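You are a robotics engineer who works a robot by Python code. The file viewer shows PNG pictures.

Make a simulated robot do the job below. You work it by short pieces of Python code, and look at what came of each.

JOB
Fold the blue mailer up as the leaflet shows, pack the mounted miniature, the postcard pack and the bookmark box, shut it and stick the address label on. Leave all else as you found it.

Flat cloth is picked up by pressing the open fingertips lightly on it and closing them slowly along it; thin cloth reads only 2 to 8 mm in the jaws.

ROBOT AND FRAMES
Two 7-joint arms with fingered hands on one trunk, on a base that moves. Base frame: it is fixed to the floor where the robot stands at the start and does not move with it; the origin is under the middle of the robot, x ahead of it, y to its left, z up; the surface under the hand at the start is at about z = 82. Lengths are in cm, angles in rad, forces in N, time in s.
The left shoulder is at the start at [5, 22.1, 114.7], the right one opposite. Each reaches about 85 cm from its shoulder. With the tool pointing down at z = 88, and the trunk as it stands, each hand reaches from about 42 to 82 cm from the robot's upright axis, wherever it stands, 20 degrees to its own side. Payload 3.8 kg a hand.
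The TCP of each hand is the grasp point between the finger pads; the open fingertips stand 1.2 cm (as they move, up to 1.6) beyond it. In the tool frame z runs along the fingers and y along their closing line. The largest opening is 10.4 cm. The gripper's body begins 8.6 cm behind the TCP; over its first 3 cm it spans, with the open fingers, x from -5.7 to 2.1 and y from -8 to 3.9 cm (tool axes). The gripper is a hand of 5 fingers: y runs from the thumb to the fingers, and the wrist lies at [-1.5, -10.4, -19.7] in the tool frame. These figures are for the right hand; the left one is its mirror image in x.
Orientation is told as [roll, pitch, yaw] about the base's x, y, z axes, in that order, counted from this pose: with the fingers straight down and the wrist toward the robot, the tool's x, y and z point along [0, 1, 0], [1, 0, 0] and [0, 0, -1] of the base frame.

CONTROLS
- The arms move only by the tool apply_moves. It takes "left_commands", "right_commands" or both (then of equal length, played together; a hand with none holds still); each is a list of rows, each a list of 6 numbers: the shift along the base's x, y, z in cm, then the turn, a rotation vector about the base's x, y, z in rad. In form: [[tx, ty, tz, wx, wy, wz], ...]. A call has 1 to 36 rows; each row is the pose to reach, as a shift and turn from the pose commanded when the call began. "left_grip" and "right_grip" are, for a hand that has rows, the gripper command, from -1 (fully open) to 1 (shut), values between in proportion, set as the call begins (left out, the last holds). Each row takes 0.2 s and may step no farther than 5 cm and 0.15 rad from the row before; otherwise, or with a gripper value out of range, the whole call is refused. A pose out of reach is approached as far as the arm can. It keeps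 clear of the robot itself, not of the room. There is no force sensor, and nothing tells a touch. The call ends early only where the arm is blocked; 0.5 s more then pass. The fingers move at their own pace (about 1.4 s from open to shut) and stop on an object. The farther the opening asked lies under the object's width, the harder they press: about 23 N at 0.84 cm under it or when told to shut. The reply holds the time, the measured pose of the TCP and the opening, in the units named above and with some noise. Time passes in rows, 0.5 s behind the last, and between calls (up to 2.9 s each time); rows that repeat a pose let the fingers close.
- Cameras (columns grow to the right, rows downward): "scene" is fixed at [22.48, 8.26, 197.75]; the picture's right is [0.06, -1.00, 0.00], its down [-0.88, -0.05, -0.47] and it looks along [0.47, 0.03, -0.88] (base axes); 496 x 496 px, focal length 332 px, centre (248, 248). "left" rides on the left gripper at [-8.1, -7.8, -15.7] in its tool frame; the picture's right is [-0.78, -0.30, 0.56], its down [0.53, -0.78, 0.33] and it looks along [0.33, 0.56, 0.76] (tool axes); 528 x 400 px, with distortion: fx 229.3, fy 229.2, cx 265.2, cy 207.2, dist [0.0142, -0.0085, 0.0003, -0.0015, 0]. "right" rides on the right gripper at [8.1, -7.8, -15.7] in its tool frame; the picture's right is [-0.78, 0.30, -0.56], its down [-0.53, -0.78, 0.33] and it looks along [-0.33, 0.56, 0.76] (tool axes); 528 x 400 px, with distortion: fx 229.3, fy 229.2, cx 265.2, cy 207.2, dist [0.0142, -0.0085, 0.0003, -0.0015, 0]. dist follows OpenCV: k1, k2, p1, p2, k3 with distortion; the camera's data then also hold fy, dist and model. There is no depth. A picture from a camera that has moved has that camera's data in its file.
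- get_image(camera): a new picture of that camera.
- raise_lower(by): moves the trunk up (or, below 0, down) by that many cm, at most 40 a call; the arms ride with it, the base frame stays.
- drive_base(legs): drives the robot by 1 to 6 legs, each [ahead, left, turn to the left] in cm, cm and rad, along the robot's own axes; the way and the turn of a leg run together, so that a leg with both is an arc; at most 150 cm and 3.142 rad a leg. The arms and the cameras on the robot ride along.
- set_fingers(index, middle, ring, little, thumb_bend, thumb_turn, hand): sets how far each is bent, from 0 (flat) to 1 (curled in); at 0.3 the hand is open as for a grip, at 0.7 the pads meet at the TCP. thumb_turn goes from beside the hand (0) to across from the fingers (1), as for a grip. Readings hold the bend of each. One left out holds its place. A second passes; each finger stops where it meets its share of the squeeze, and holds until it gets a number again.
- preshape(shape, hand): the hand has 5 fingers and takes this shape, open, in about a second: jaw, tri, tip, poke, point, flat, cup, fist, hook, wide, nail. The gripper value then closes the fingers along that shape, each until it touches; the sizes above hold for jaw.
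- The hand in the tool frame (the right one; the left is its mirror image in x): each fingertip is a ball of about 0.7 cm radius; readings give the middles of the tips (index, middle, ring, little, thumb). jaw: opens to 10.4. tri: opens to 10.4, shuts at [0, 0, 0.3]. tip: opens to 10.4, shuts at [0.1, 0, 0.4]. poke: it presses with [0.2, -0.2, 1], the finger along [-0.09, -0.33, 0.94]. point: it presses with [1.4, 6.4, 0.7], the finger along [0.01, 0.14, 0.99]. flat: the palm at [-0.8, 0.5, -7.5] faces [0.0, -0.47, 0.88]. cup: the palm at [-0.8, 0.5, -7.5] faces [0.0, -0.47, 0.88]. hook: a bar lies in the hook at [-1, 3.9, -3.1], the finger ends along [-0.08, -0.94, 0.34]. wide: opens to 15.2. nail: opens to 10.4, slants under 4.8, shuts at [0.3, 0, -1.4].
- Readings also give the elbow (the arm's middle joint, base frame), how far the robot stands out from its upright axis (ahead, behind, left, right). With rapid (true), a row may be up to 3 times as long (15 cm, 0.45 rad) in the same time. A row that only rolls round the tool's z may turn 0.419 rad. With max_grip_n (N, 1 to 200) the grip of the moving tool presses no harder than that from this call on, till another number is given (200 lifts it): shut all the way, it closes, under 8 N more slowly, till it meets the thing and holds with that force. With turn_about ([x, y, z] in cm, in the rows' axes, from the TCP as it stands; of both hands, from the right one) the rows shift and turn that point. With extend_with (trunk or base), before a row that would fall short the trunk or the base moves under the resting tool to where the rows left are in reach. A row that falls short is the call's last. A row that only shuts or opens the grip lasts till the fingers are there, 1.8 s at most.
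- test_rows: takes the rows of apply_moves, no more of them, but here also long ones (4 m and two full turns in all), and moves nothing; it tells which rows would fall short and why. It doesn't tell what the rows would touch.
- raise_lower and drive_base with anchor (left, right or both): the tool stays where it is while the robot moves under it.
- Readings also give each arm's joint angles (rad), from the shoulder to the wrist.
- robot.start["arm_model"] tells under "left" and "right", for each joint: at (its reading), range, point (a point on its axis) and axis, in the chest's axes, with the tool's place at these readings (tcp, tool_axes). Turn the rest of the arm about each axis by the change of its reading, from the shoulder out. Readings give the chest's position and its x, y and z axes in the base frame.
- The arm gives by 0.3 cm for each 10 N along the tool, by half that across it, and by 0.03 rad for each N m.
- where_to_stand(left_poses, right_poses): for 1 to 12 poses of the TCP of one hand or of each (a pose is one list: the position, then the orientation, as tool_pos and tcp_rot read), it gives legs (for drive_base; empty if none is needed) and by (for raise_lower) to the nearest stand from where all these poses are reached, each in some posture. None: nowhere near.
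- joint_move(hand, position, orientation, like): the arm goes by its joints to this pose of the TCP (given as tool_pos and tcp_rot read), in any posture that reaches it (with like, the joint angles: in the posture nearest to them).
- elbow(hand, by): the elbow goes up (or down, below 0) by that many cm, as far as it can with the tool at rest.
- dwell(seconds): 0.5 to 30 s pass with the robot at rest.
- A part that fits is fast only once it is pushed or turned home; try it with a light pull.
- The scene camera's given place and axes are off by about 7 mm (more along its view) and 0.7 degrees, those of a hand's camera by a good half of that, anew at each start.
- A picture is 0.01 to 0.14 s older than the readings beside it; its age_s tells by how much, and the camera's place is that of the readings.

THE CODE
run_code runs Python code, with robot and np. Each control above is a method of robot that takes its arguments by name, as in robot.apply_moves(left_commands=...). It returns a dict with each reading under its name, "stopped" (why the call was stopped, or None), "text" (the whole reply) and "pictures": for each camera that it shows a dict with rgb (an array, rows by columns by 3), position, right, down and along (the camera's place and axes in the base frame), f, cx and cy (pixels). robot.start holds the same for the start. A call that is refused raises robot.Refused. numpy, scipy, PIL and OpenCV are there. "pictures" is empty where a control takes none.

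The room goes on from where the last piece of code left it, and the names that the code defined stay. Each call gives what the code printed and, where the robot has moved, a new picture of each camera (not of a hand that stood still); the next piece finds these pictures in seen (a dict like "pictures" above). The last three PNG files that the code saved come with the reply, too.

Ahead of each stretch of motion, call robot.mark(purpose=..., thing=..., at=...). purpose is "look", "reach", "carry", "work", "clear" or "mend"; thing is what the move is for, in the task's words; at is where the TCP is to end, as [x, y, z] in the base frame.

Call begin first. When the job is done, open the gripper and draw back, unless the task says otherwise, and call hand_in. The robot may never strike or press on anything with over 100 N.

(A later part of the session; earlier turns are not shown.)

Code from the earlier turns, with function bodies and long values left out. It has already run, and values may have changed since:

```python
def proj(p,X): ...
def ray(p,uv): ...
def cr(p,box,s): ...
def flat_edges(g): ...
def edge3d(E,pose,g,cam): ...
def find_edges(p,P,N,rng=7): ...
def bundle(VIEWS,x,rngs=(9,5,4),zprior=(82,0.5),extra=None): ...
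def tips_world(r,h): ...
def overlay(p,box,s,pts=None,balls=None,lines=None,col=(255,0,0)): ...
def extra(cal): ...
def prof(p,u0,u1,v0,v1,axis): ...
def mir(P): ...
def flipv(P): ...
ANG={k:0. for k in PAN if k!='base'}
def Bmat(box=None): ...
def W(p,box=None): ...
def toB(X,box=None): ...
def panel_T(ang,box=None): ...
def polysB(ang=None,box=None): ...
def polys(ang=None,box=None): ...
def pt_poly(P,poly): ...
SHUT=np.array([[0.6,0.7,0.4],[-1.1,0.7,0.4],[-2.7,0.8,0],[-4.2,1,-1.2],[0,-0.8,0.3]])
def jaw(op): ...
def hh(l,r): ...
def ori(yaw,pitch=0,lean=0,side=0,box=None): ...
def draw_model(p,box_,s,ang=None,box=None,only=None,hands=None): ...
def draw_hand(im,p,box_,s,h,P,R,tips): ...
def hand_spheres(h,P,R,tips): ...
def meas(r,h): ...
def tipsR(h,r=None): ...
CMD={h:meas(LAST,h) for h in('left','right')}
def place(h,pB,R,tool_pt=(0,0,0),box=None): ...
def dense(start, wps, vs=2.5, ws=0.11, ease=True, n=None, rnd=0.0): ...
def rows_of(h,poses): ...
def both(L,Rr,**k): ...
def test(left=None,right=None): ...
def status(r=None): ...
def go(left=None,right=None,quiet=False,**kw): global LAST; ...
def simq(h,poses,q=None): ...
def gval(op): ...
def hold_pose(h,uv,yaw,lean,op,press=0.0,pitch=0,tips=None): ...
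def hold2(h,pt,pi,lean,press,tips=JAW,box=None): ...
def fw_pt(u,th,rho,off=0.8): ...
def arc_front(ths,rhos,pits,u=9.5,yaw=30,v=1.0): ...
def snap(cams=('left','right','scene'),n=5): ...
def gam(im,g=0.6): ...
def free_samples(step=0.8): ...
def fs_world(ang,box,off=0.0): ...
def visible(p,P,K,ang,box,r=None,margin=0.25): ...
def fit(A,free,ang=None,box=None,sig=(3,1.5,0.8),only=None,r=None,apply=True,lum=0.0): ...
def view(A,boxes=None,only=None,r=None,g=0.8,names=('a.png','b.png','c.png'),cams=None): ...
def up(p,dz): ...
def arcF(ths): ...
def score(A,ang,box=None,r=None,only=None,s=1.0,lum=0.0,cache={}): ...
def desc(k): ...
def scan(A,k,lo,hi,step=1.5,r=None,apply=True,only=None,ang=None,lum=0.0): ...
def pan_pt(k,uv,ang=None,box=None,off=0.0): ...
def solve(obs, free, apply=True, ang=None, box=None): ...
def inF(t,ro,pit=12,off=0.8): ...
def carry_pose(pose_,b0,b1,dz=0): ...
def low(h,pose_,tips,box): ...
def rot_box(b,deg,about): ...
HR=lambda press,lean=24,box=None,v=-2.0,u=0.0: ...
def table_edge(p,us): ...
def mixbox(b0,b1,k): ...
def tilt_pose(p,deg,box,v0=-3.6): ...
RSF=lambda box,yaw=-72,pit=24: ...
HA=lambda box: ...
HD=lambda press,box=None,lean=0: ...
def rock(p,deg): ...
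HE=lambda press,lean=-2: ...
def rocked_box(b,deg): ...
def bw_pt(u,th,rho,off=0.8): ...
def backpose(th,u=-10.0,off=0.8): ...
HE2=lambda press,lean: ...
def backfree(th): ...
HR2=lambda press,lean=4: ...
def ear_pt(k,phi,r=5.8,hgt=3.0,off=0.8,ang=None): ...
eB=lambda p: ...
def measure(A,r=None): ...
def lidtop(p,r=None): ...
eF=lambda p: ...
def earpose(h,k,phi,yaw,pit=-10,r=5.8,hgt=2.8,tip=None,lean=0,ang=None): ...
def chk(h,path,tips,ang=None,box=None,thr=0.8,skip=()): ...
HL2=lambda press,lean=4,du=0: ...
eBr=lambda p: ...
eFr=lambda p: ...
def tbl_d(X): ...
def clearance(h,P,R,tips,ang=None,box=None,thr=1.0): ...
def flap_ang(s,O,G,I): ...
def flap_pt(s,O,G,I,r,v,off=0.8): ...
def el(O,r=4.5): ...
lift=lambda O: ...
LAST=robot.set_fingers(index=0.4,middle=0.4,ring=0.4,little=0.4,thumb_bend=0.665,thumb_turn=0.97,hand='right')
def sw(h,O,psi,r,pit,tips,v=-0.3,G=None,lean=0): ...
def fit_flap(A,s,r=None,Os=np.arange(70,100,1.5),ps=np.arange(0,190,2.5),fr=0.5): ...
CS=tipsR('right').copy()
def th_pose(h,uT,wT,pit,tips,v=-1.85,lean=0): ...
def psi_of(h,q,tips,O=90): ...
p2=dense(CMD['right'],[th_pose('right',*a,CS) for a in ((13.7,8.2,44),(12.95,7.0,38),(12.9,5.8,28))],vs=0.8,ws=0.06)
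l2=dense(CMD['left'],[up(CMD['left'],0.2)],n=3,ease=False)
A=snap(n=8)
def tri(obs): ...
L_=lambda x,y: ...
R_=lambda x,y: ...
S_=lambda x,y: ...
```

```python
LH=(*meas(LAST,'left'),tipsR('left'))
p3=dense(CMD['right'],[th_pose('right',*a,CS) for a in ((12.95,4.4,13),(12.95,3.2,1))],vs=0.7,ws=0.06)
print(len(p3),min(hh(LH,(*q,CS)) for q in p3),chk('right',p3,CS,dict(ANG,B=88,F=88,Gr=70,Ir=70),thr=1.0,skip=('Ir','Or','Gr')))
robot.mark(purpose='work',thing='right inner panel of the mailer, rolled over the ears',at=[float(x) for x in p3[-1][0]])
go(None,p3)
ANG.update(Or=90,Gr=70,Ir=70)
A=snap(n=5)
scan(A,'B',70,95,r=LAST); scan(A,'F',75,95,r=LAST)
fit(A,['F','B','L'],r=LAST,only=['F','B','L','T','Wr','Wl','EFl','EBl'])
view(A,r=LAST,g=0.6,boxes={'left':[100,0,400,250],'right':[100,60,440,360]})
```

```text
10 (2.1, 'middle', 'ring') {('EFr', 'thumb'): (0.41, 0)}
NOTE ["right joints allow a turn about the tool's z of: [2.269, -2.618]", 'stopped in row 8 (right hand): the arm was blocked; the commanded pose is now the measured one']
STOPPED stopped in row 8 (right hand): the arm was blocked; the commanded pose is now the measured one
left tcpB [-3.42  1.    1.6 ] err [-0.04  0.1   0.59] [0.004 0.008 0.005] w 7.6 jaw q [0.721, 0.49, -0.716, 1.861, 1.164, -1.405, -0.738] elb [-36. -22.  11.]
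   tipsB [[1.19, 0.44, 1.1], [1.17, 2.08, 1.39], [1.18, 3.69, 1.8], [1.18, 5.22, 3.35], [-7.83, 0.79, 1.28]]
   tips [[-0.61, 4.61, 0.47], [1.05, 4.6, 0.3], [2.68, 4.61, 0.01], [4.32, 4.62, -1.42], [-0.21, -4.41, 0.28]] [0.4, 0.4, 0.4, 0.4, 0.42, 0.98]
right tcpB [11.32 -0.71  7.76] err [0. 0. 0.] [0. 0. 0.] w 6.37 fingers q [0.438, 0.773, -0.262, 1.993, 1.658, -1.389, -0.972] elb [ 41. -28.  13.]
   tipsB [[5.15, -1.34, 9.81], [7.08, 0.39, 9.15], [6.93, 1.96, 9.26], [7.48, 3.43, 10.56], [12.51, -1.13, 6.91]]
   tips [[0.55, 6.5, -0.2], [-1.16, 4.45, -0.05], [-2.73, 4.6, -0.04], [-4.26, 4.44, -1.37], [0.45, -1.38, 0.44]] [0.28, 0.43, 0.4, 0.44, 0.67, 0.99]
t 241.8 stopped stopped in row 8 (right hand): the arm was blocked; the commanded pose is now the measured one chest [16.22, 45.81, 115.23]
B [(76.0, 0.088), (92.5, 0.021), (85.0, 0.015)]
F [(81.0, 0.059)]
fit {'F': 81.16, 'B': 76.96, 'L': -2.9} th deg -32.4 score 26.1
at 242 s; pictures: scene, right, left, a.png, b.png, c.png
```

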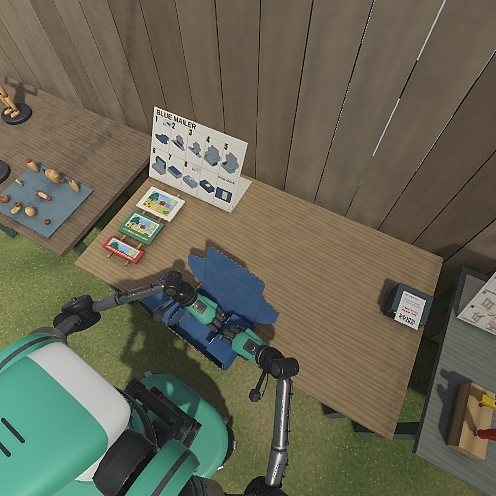

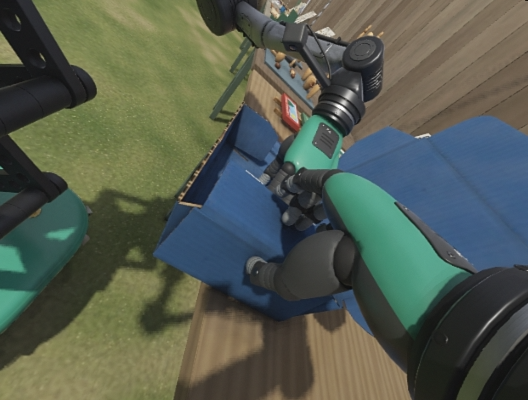

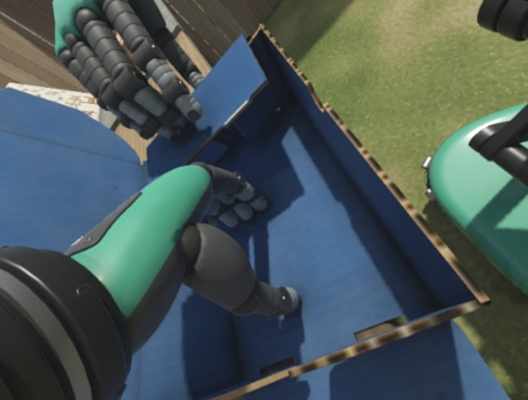

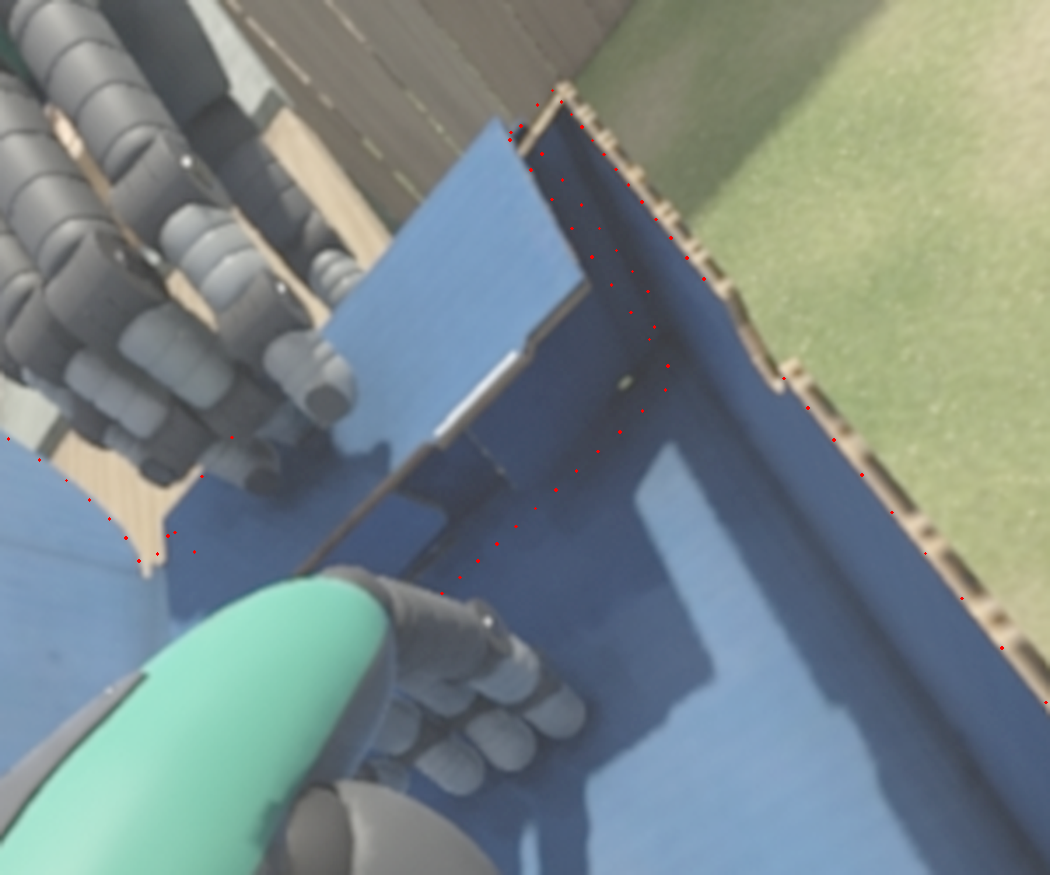

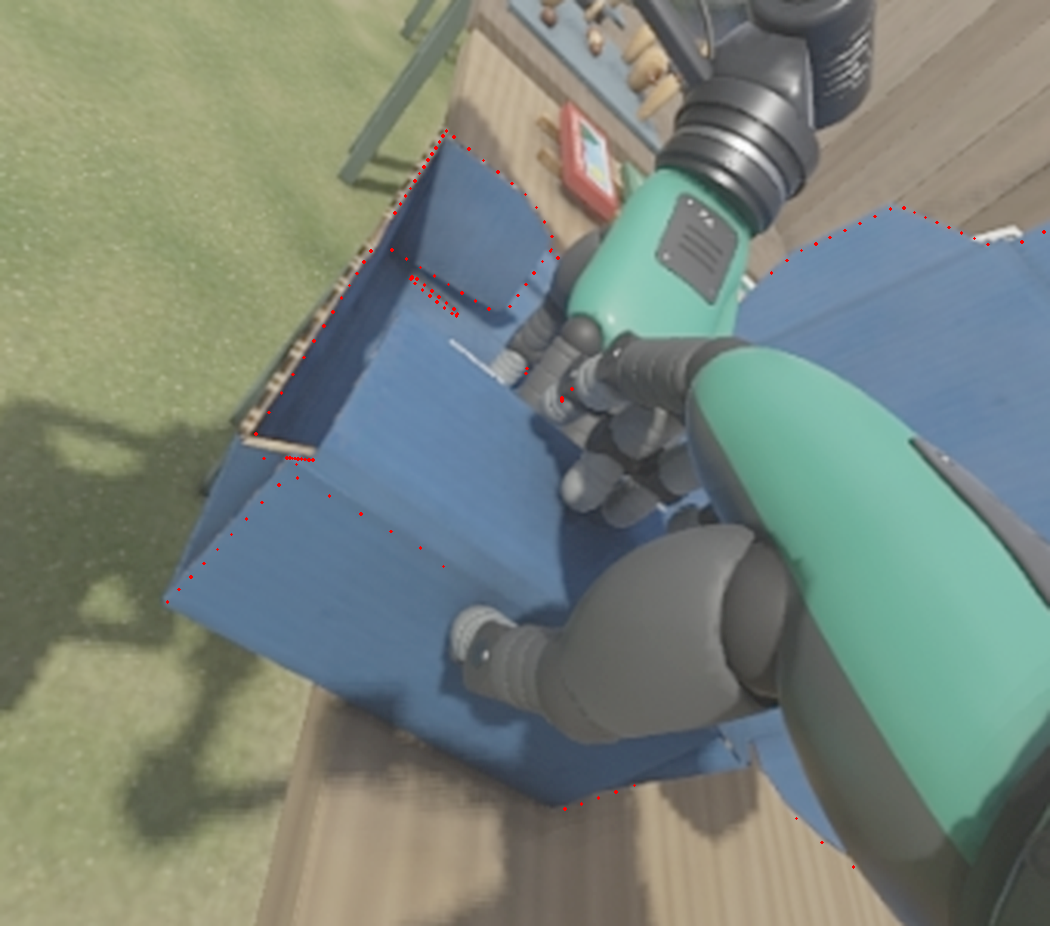

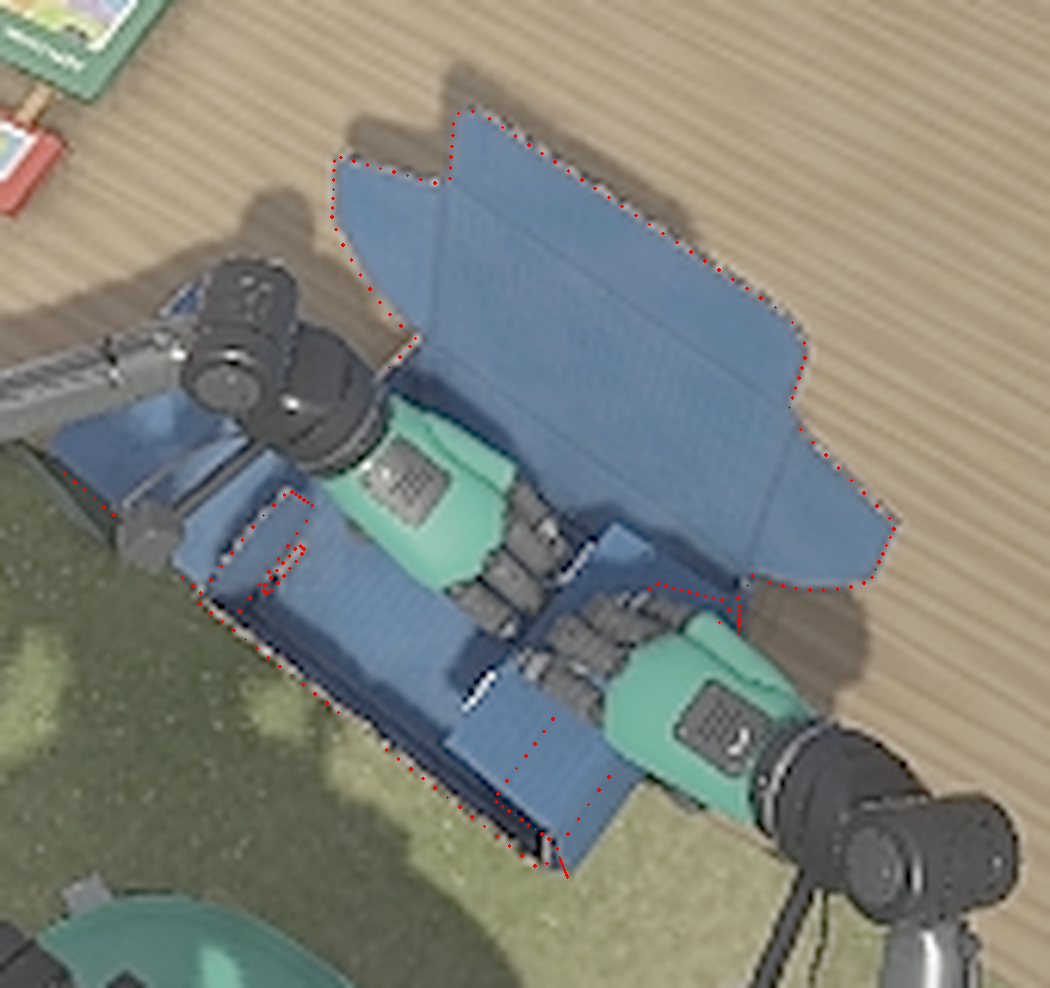

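```python
ANG.update(Or=93,Gr=42,Ir=43,EFr=103,EBr=103,B=76.5,L=-2)
TV=np.array([0.3,-0.05,0.7])
def eartop(k,wall,r,ang=None):
    s=1 if k[-1]=='r' else -1; f=-1 if k[1]=='F' else 1
    return toB(pan_pt(k,(s*(11.72+r),f*(7.75+7.4-0.45*r/5.18)),dict(ang or ANG,**{k[1]:wall})))
vF=lambda a,dz=0:place('left',eartop('EFl',a,4.4)+[0,0,dz],ori(-90,0,4),TV)
vB=lambda a,dz=0:place('left',eartop('EBl',a,4.8)+[0,0,dz],ori(-90,0,20),TV)
for a in (81.2,86,92): print('F',a,eartop('EFl',a,4.4).round(2),clearance('left',*vF(a),SHUT,dict(ANG,F=a),thr=1.0),simq('left',[vF(a)]))
for a in (76.5,82,89): print('B',a,eartop('EBl',a,4.8).round(2),clearance('left',*vB(a),SHUT,dict(ANG,B=a),thr=1.0),simq('left',[vB(a)]))
q=CMD['right']; print((Bmat().T@q[1]).round(2), np.degrees(np.arcsin((Bmat().T@q[1])[2,1])))
A=snap(n=8)
gam(cr(A['left'],[130,10,330,190],5.5),0.5).save('a.png')
gam(cr(A['right'],[140,140,380,345],4.6),0.6).save('b.png')
```

```text
F 81.2 [-11.77  -4.48   7.61] {('EFl', 'index'): 0.02, ('EFl', 'middle'): 0.15, ('EFl', 'ring'): 0.98, ('EFl', 'thumb'): 0.07} (array([ 0.61,  0.75, -0.47,  2.16,  1.39, -1.52, -0.69]), np.float64(0.0))
F 86 [-11.77  -3.85   7.31] {('EFl', 'index'): 0.01, ('EFl', 'middle'): 0.2, ('EFl', 'thumb'): 0.08} (array([ 0.62,  0.74, -0.48,  2.14,  1.39, -1.52, -0.7 ]), np.float64(0.0))
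F 92 [-11.77  -3.11   6.86] {('EFl', 'index'): 0.0, ('EFl', 'middle'): 0.27, ('EFl', 'thumb'): 0.09} (array([ 0.63,  0.73, -0.49,  2.11,  1.38, -1.51, -0.72]), np.float64(0.0))
B 76.5 [-11.78   4.71   7.91] {('EBl', 'index'): -0.02, ('EBl', 'middle'): 0.41, ('EBl', 'thumb'): 0.12} (array([ 0.7 ,  0.7 , -0.51,  2.02,  1.23, -1.37, -0.9 ]), np.float64(0.0))
B 82 [-11.78   3.97   7.58] {('EBl', 'index'): -0.01, ('EBl', 'middle'): 0.32, ('EBl', 'thumb'): 0.11} (array([ 0.67,  0.71, -0.51,  2.05,  1.23, -1.36, -0.89]), np.float64(0.0))
B 89 [-11.78   3.07   7.07] {('L', 'little'): 0.6, ('EBl', 'index'): 0.0, ('EBl', 'middle'): 0.22, ('EBl', 'ring'): 0.93, ('EBl', 'thumb'): 0.11, ('Wl', 'little'): 0.63} (array([ 0.64,  0.73, -0.5 ,  2.08,  1.22, -1.34, -0.88]), np.float64(0.0))
[[-0.   -0.96 -0.29]
 [-1.   -0.01  0.05]
 [-0.05  0.29 -0.96]] 16.902254956359283
at 242 s; pictures: a.png, b.png
```

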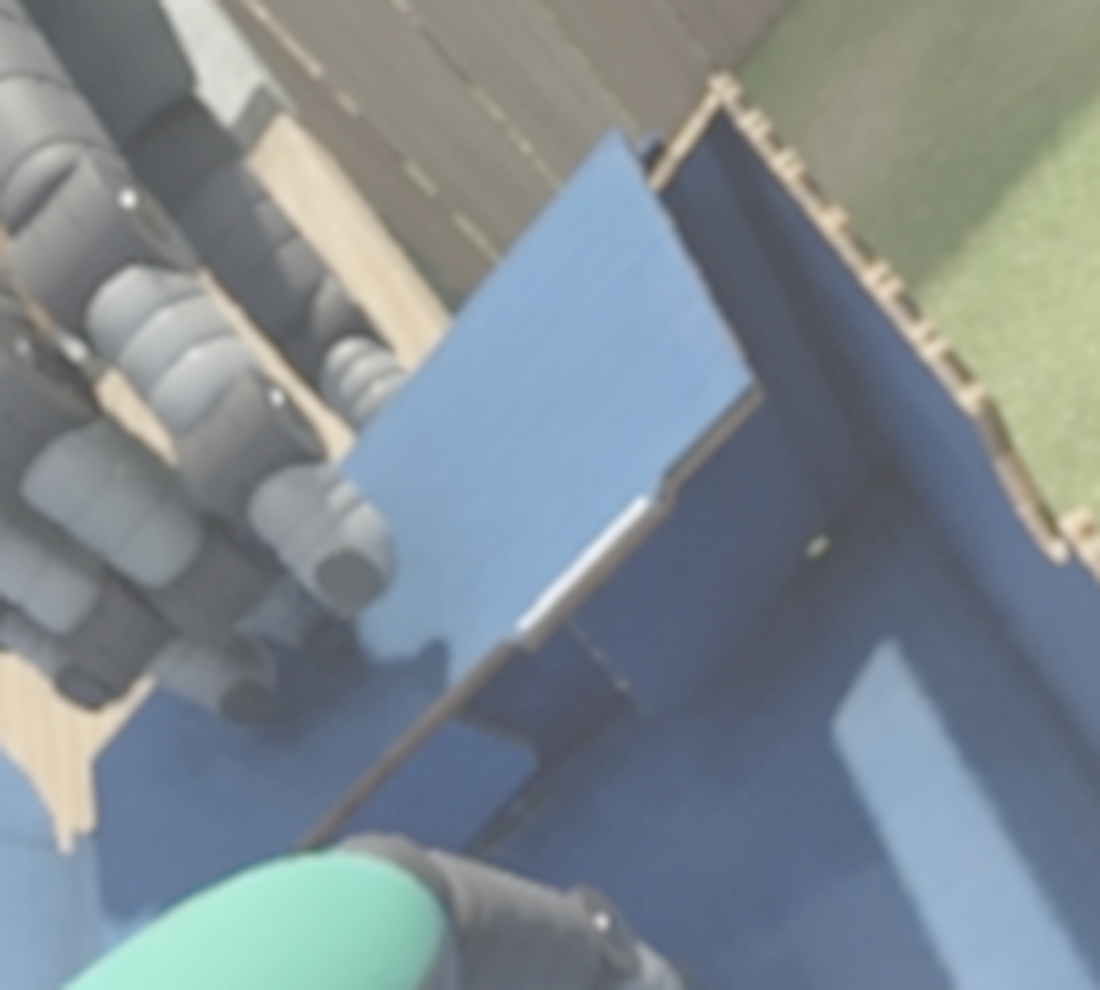

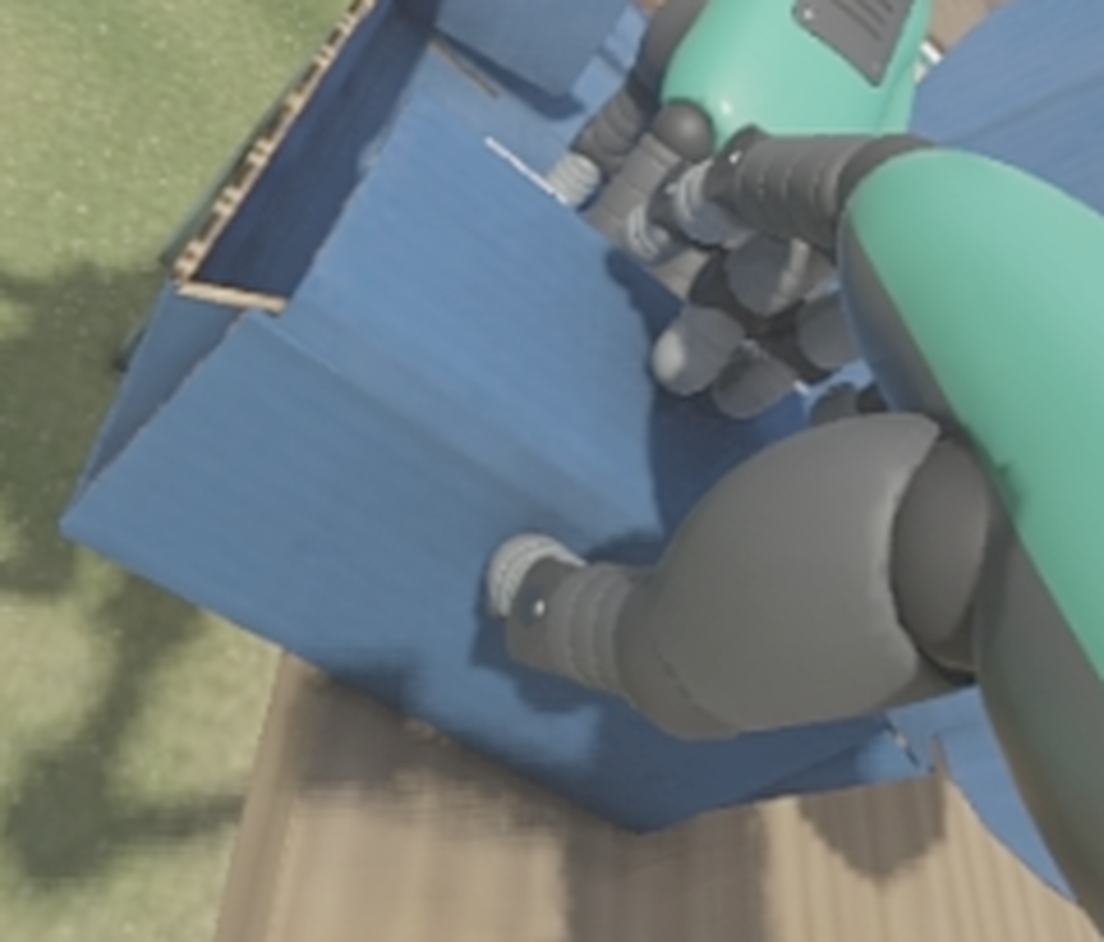

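```python
CS=np.array([[0.55,6.5,-0.2],[-1.12,4.58,0.39],[-2.73,4.6,-0.04],[-4.26,4.44,-1.37],[0.45,-1.38,0.44]])
qr=th_pose('right',13.1,7.1,23,CS); print(psi_of('right',qr,CS))
pr=dense(CMD['right'],[qr],n=3,ease=False)
pl=dense(CMD['left'],[CMD['left'],up(CMD['left'],4.5),place('left',(-5.0,-1,9.6),ori(-90,0,4),TV),vF(81.2,1.8),(*vF(81.2,0.9),1.2)],vs=2.3)
pl=[CMD['left']]*2+pl
print(len(pl),chk('left',pl[4:],lambda i:jaw(max(0,7.6-1.48*(i+4))),thr=0.8))
robot.mark(purpose='mend',thing='front wall of the mailer: press the left front ear down so the ears fit under the ridge',at=[float(x) for x in pl[-1][0]])
go(None,pr,quiet=True)
go(pl[2:],None,left_grip=1)
A=snap(n=4)
fit(A,['pose','F','B','L','EFl','EBl'],r=LAST,only=['base','F','B','L','T','Wr','Wl','EFl','EBl','Ol','Il'])
view(A,r=LAST,g=0.7)
```

```text
(np.float64(83.0), array([5.7, 4.1, 4. , 3.4]), array([1.9, 0.8, 1.3, 2.5]))
12 {('EFl', 'index'): (0.63, 7), ('EFl', 'middle'): (0.79, 7), ('EFl', 'thumb'): (0.72, 7)}
NOTE ["right joints allow a turn about the tool's z of: [2.269, -2.443]"]
NOTE ["left joints allow a turn about the tool's z of: [2.793, -1.047]"]
left tcpB [-11.7   -4.12   9.51] err [0.03 0.1  0.28] [0.002 0.005 0.003] w 0.86 jaw q [0.642, 0.742, -0.464, 2.168, 1.4, -1.552, -0.661] elb [-42. -26.  15.]
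   tipsB [[-10.76, -4.66, 9.0], [-10.92, -2.93, 9.15], [-10.49, -1.31, 9.7], [-10.89, 0.05, 11.01], [-13.32, -4.17, 9.23]]
   tips [[-0.57, 0.94, 0.46], [1.16, 0.78, 0.44], [2.82, 1.22, 0.0], [4.27, 0.81, -1.2], [-0.06, -1.62, 0.28]] [0.68, 0.69, 0.67, 0.7, 0.64, 1.0]
right tcpB [12.13 -1.5   7.76] err [ 0.13 -0.1  -0.29] [-0.012 -0.029  0.001] w 6.37 fingers q [0.391, 0.77, -0.213, 1.95, 1.752, -1.408, -1.012] elb [ 41. -29.  13.]
   tipsB [[6.15, -2.02, 10.31], [8.2, -0.2, 9.2], [7.85, 1.24, 9.47], [8.49, 2.8, 10.59], [13.26, -1.96, 6.85]]
   tips [[0.55, 6.5, -0.2], [-1.28, 4.2, 0.07], [-2.72, 4.62, -0.07], [-4.26, 4.44, -1.37], [0.45, -1.38, 0.44]] [0.28, 0.44, 0.4, 0.44, 0.67, 0.99]
t 245.5 stopped None chest [16.26, 45.83, 115.25]
fit {'x': 51.1, 'y': 22.77, 'th': -0.571, 'F': 82.9, 'B': 75.2, 'L': -0.39, 'EFl': 84.77, 'EBl': 92.68} th deg -32.72 score 34.56
at 246 s; pictures: scene, right, left, a.png, b.png, c.png
```

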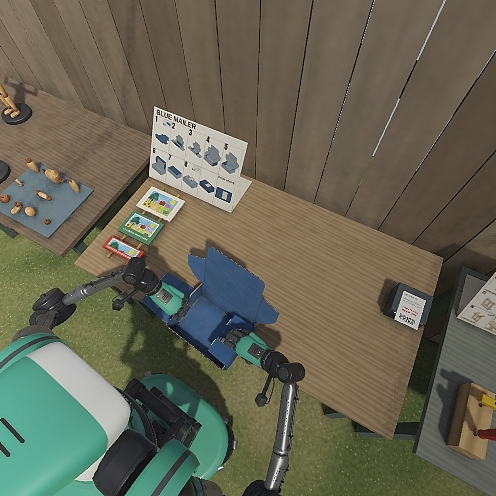

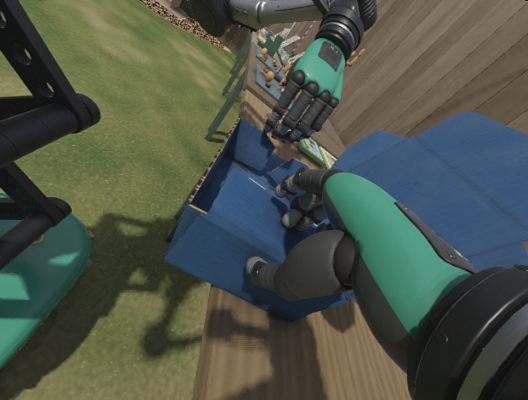

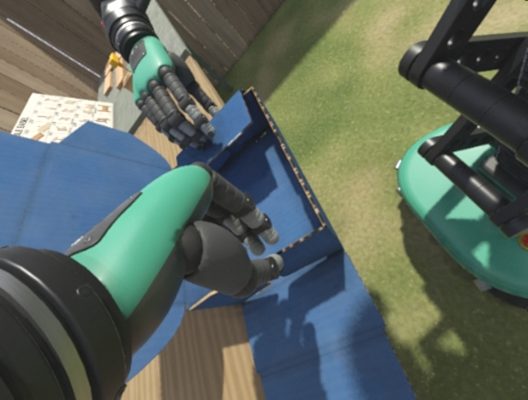

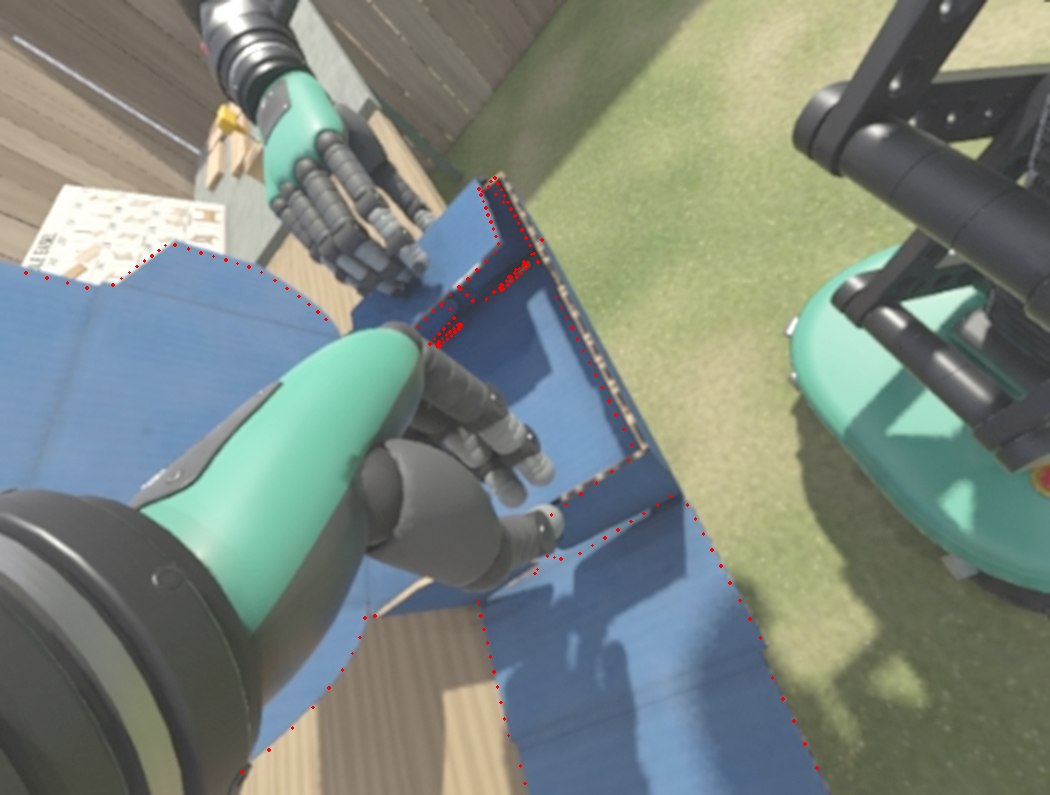

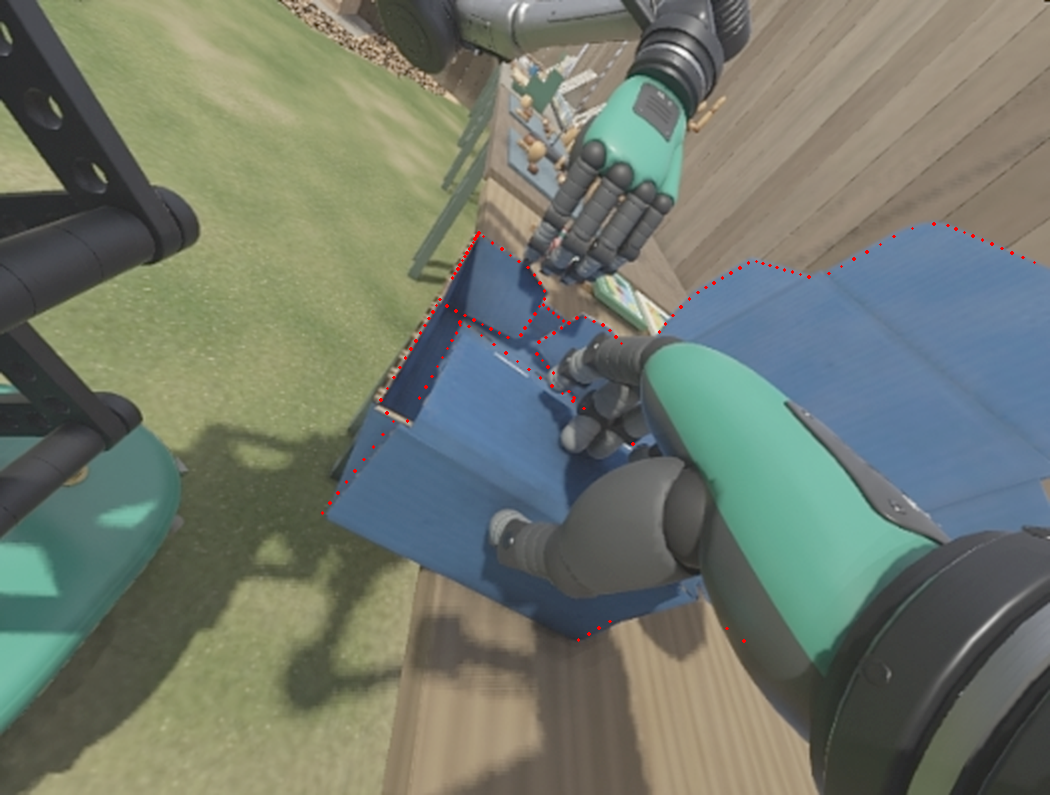

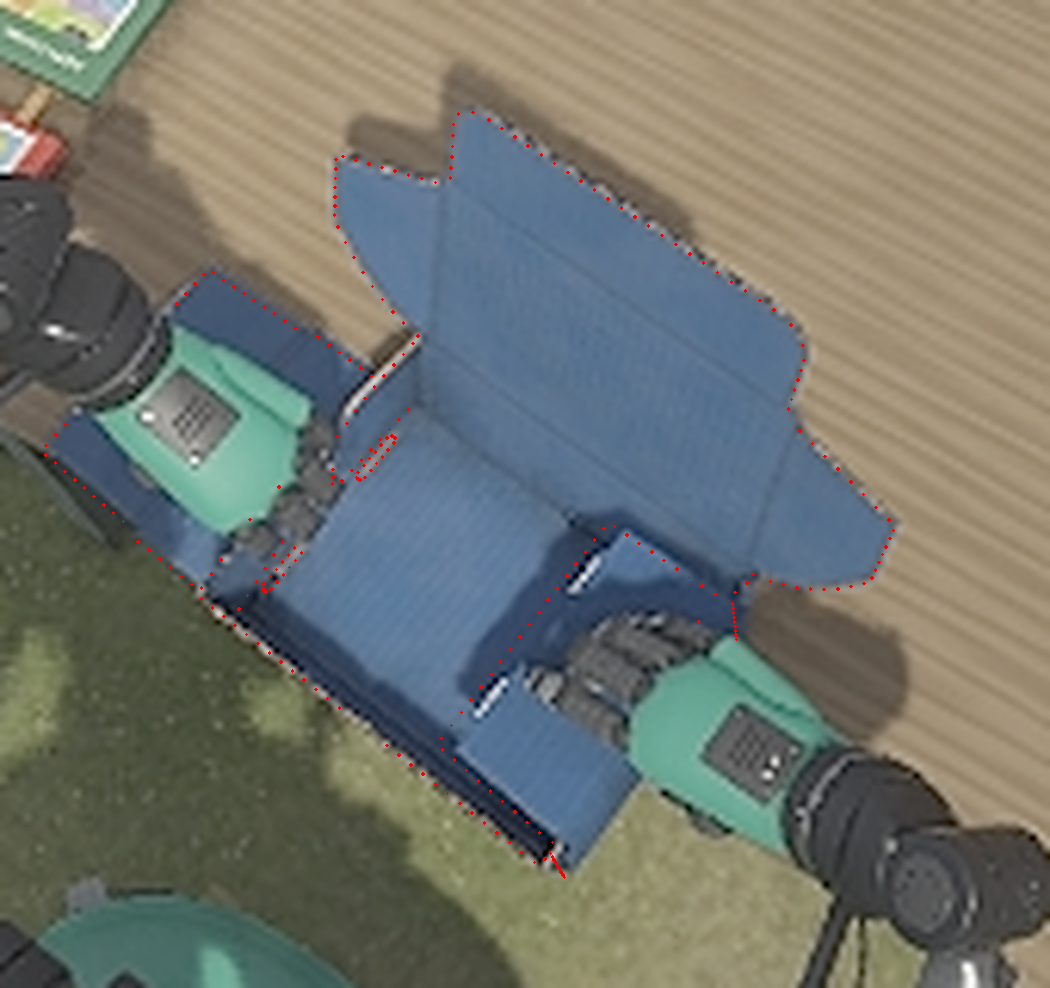

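```python
CMD['left']=meas(LAST,'left'); CMD['right']=meas(LAST,'right')
ANG.update(EFl=86.5,EBl=89,F=82.3,B=75.8)
robot.mark(purpose='mend',thing='front wall of the mailer, set upright by its left ear',at=[float(x) for x in vF(92)[0]])
pl=dense(CMD['left'],[(*vF(82.3,0.9),0.5),(*vF(82.3,0.1),0.5),(*vF(87),0.5),(*vF(92),0.5)],ease=False)
go([CMD['left']]+pl,None)
A=snap(n=3)
scan(A,'F',78,96,step=1,r=LAST)
view(A,r=LAST,g=0.7,cams=['left','right'])
```

```text
NOTE ["left joints allow a turn about the tool's z of: [2.793, -1.92]"]
left tcpB [-12.03  -2.95   7.96] err [-0.09 -0.08  0.38] [ 0.006 -0.002  0.002] w 0.0 jaw q [0.627, 0.737, -0.471, 2.11, 1.391, -1.524, -0.733] elb [-42. -26.  14.]
   tipsB [[-11.99, -3.58, 7.6], [-11.81, -1.82, 7.79], [-11.65, -0.17, 8.17], [-11.48, 1.19, 9.43], [-12.46, -2.67, 7.83]]
   tips [[-0.66, 0.04, 0.31], [1.11, 0.22, 0.25], [2.78, 0.38, 0.0], [4.23, 0.56, -1.15], [0.27, -0.43, 0.15]] [0.71, 0.71, 0.71, 0.71, 0.71, 1.0]
right tcpB [12.23 -1.59  7.79] err [ 0.03 -0.21  0.03] [0. 0. 0.] w 6.37 fingers q [0.391, 0.77, -0.213, 1.95, 1.751, -1.407, -1.012] elb [ 41. -29.  13.]
   tipsB [[6.25, -2.15, 10.34], [8.28, -0.32, 9.23], [7.93, 1.12, 9.5], [8.56, 2.68, 10.62], [13.36, -2.04, 6.88]]
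   tips [[0.55, 6.5, -0.2], [-1.28, 4.2, 0.07], [-2.72, 4.62, -0.07], [-4.26, 4.44, -1.37], [0.45, -1.38, 0.44]] [0.28, 0.44, 0.4, 0.44, 0.67, 0.99]
t 247.5 stopped None chest [16.15, 46.03, 115.25]
F [(92.0, 0.048), (78.0, 0.019)]
at 248 s; pictures: scene, left, a.png, b.png
```

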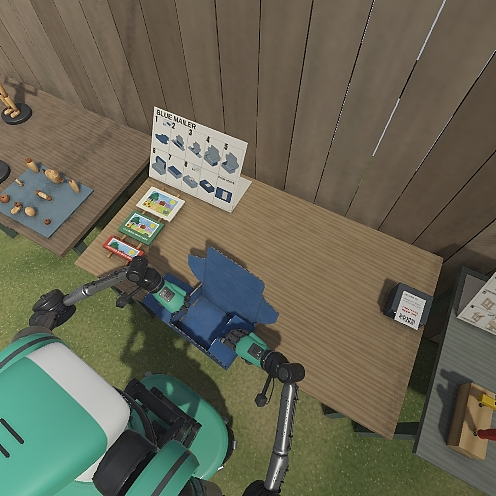

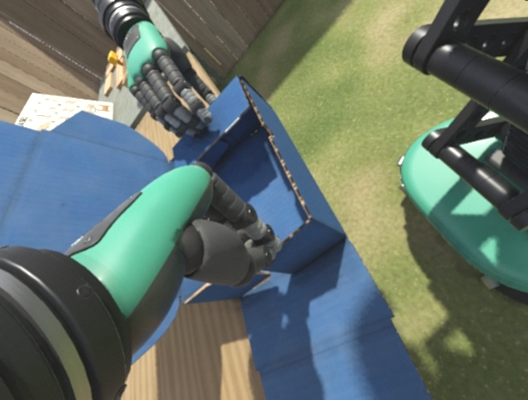

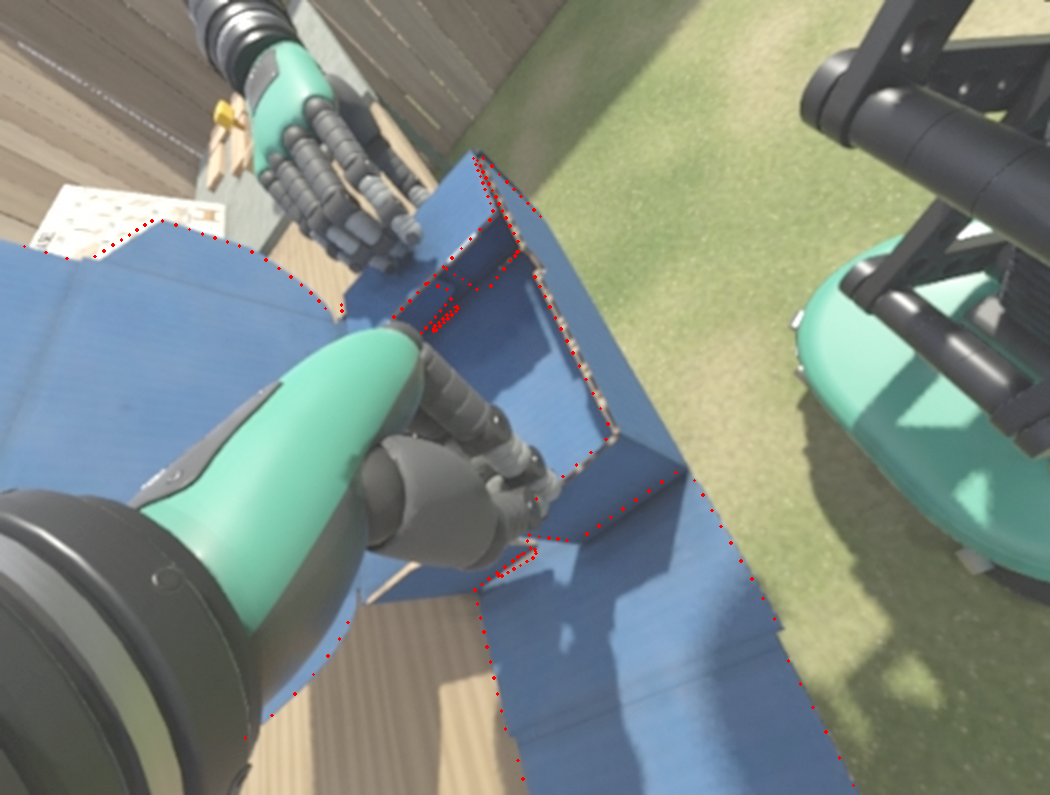

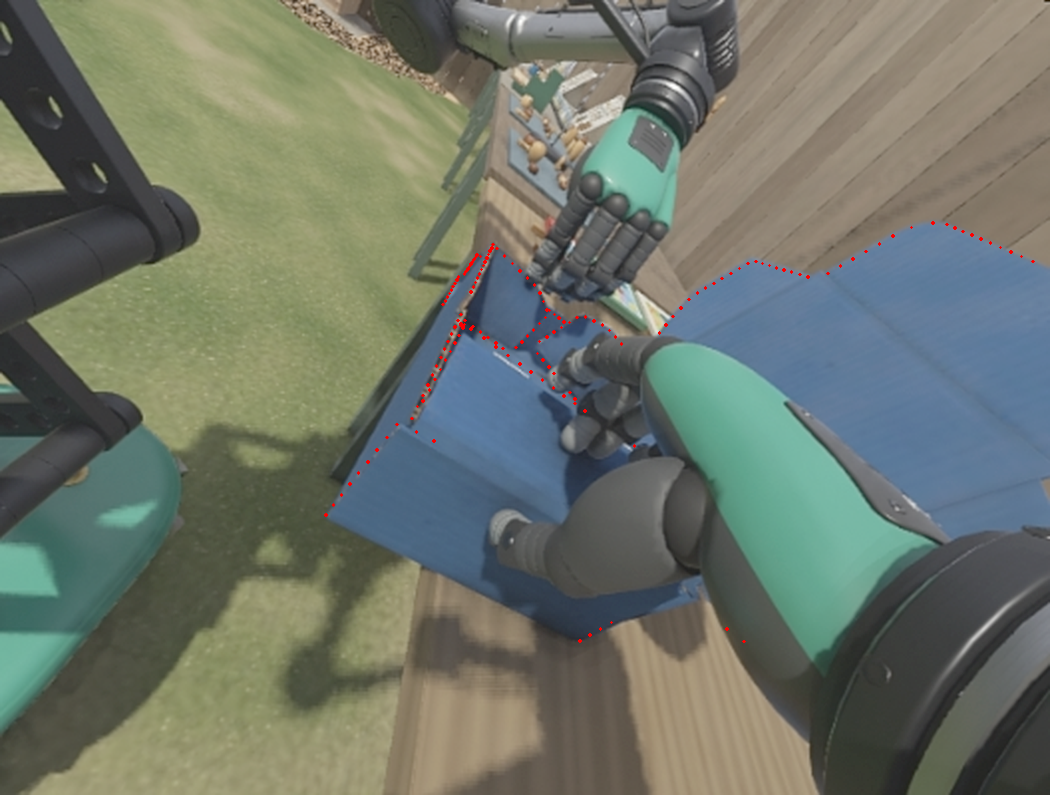

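```python
SH2=tipsR('left').copy()
def vB(a,dz=0): return place('left',eartop('EBl',a,4.7)+[0,0,0.72+dz],ori(-90,0,21),SH2[0]+[0,-0.05,0])
for a in (76,82,89): print('B',a,clearance('left',*vB(a),SH2,dict(ANG,B=a),thr=1.0))
wp=[(*up(CMD['left'],1.6),1.2),place('left',(-11.85,1.5,9.9),ori(-90,0,16),SH2[0]),(*vB(76,0.9),1.8),(*vB(76,0.1),0.6),(*vB(82),0.5),(*vB(88,-0.05),0.5)]
pl=dense(CMD['left'],wp,ease=False,vs=2.0)
print(len(pl),chk('left',pl[1:-5],SH2,dict(ANG,F=88),thr=0.8))
robot.mark(purpose='mend',thing='back wall of the mailer, held upright by its left ear',at=[float(x) for x in pl[-1][0]])
go(pl,None)
A=snap(n=3)
scan(A,'B',72,96,step=1,r=LAST); scan(A,'F',78,96,step=1,r=LAST)
fit(A,['pose','F','B','L','EFl','EBl'],r=LAST,only=['base','F','B','L','T','Wr','Wl','EFl','EBl','Ol','Il'])
view(A,r=LAST,g=0.7)
```

```text
B 76 {('L', 'little'): 0.97, ('EBl', 'index'): -0.07, ('EBl', 'middle'): 0.88, ('EBl', 'thumb'): 0.6, ('Wl', 'little'): 0.92}
B 82 {('L', 'little'): 0.5, ('EBl', 'index'): -0.06, ('EBl', 'middle'): 0.73, ('EBl', 'thumb'): 0.54, ('Wl', 'little'): 0.44}
B 89 {('L', 'ring'): 0.92, ('L', 'little'): 0.0, ('EBl', 'index'): -0.06, ('EBl', 'middle'): 0.53, ('EBl', 'thumb'): 0.44, ('Wl', 'ring'): 0.82, ('Wl', 'little'): -0.06}
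11 {('EBl', 'index'): (0.73, 4)}
NOTE ["left joints allow a turn about the tool's z of: [2.967, -2.618]"]
left tcpB [-11.98   3.78   8.58] err [-0.19 -0.03  0.23] [ 0.    -0.001 -0.001] w 0.0 jaw q [0.649, 0.717, -0.489, 2.072, 1.222, -1.353, -0.904] elb [-41. -25.  14.]
   tipsB [[-12.04, 3.33, 8.07], [-11.48, 5.08, 8.55], [-11.6, 6.37, 9.57], [-11.45, 7.26, 11.22], [-11.74, 4.01, 8.63]]
   tips [[-0.6, -0.06, 0.31], [1.21, 0.5, 0.49], [2.78, 0.38, 0.0], [4.2, 0.53, -1.22], [0.24, 0.24, 0.04]] [0.72, 0.7, 0.71, 0.71, 0.73, 1.0]
right tcpB [12.22 -1.56  7.76] err [ 0.02 -0.18  0.  ] [ 0.002  0.001 -0.002] w 6.38 fingers q [0.391, 0.77, -0.215, 1.95, 1.751, -1.408, -1.012] elb [ 41. -29.  13.]
   tipsB [[6.24, -2.11, 10.32], [8.28, -0.28, 9.21], [7.93, 1.16, 9.48], [8.57, 2.71, 10.61], [13.35, -2.01, 6.85]]
   tips [[0.55, 6.5, -0.2], [-1.28, 4.2, 0.07], [-2.72, 4.62, -0.07], [-4.26, 4.44, -1.37], [0.45, -1.38, 0.44]] [0.28, 0.44, 0.4, 0.44, 0.67, 0.99]
t 250.4 stopped None chest [16.2, 46.0, 115.24]
B [(88.0, 0.067), (96.0, 0.011), (75.0, 0.007)]
F [(92.0, 0.053), (89.0, 0.043), (85.0, 0.04)]
fit {'x': 51.1, 'y': 22.6, 'th': -0.572, 'F': 91.15, 'B': 89.13, 'L': -1.53, 'EFl': 80.48, 'EBl': 79.32} th deg -32.77 score 32.78
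at 251 s; pictures: scene, left, a.png, b.png, c.png
```

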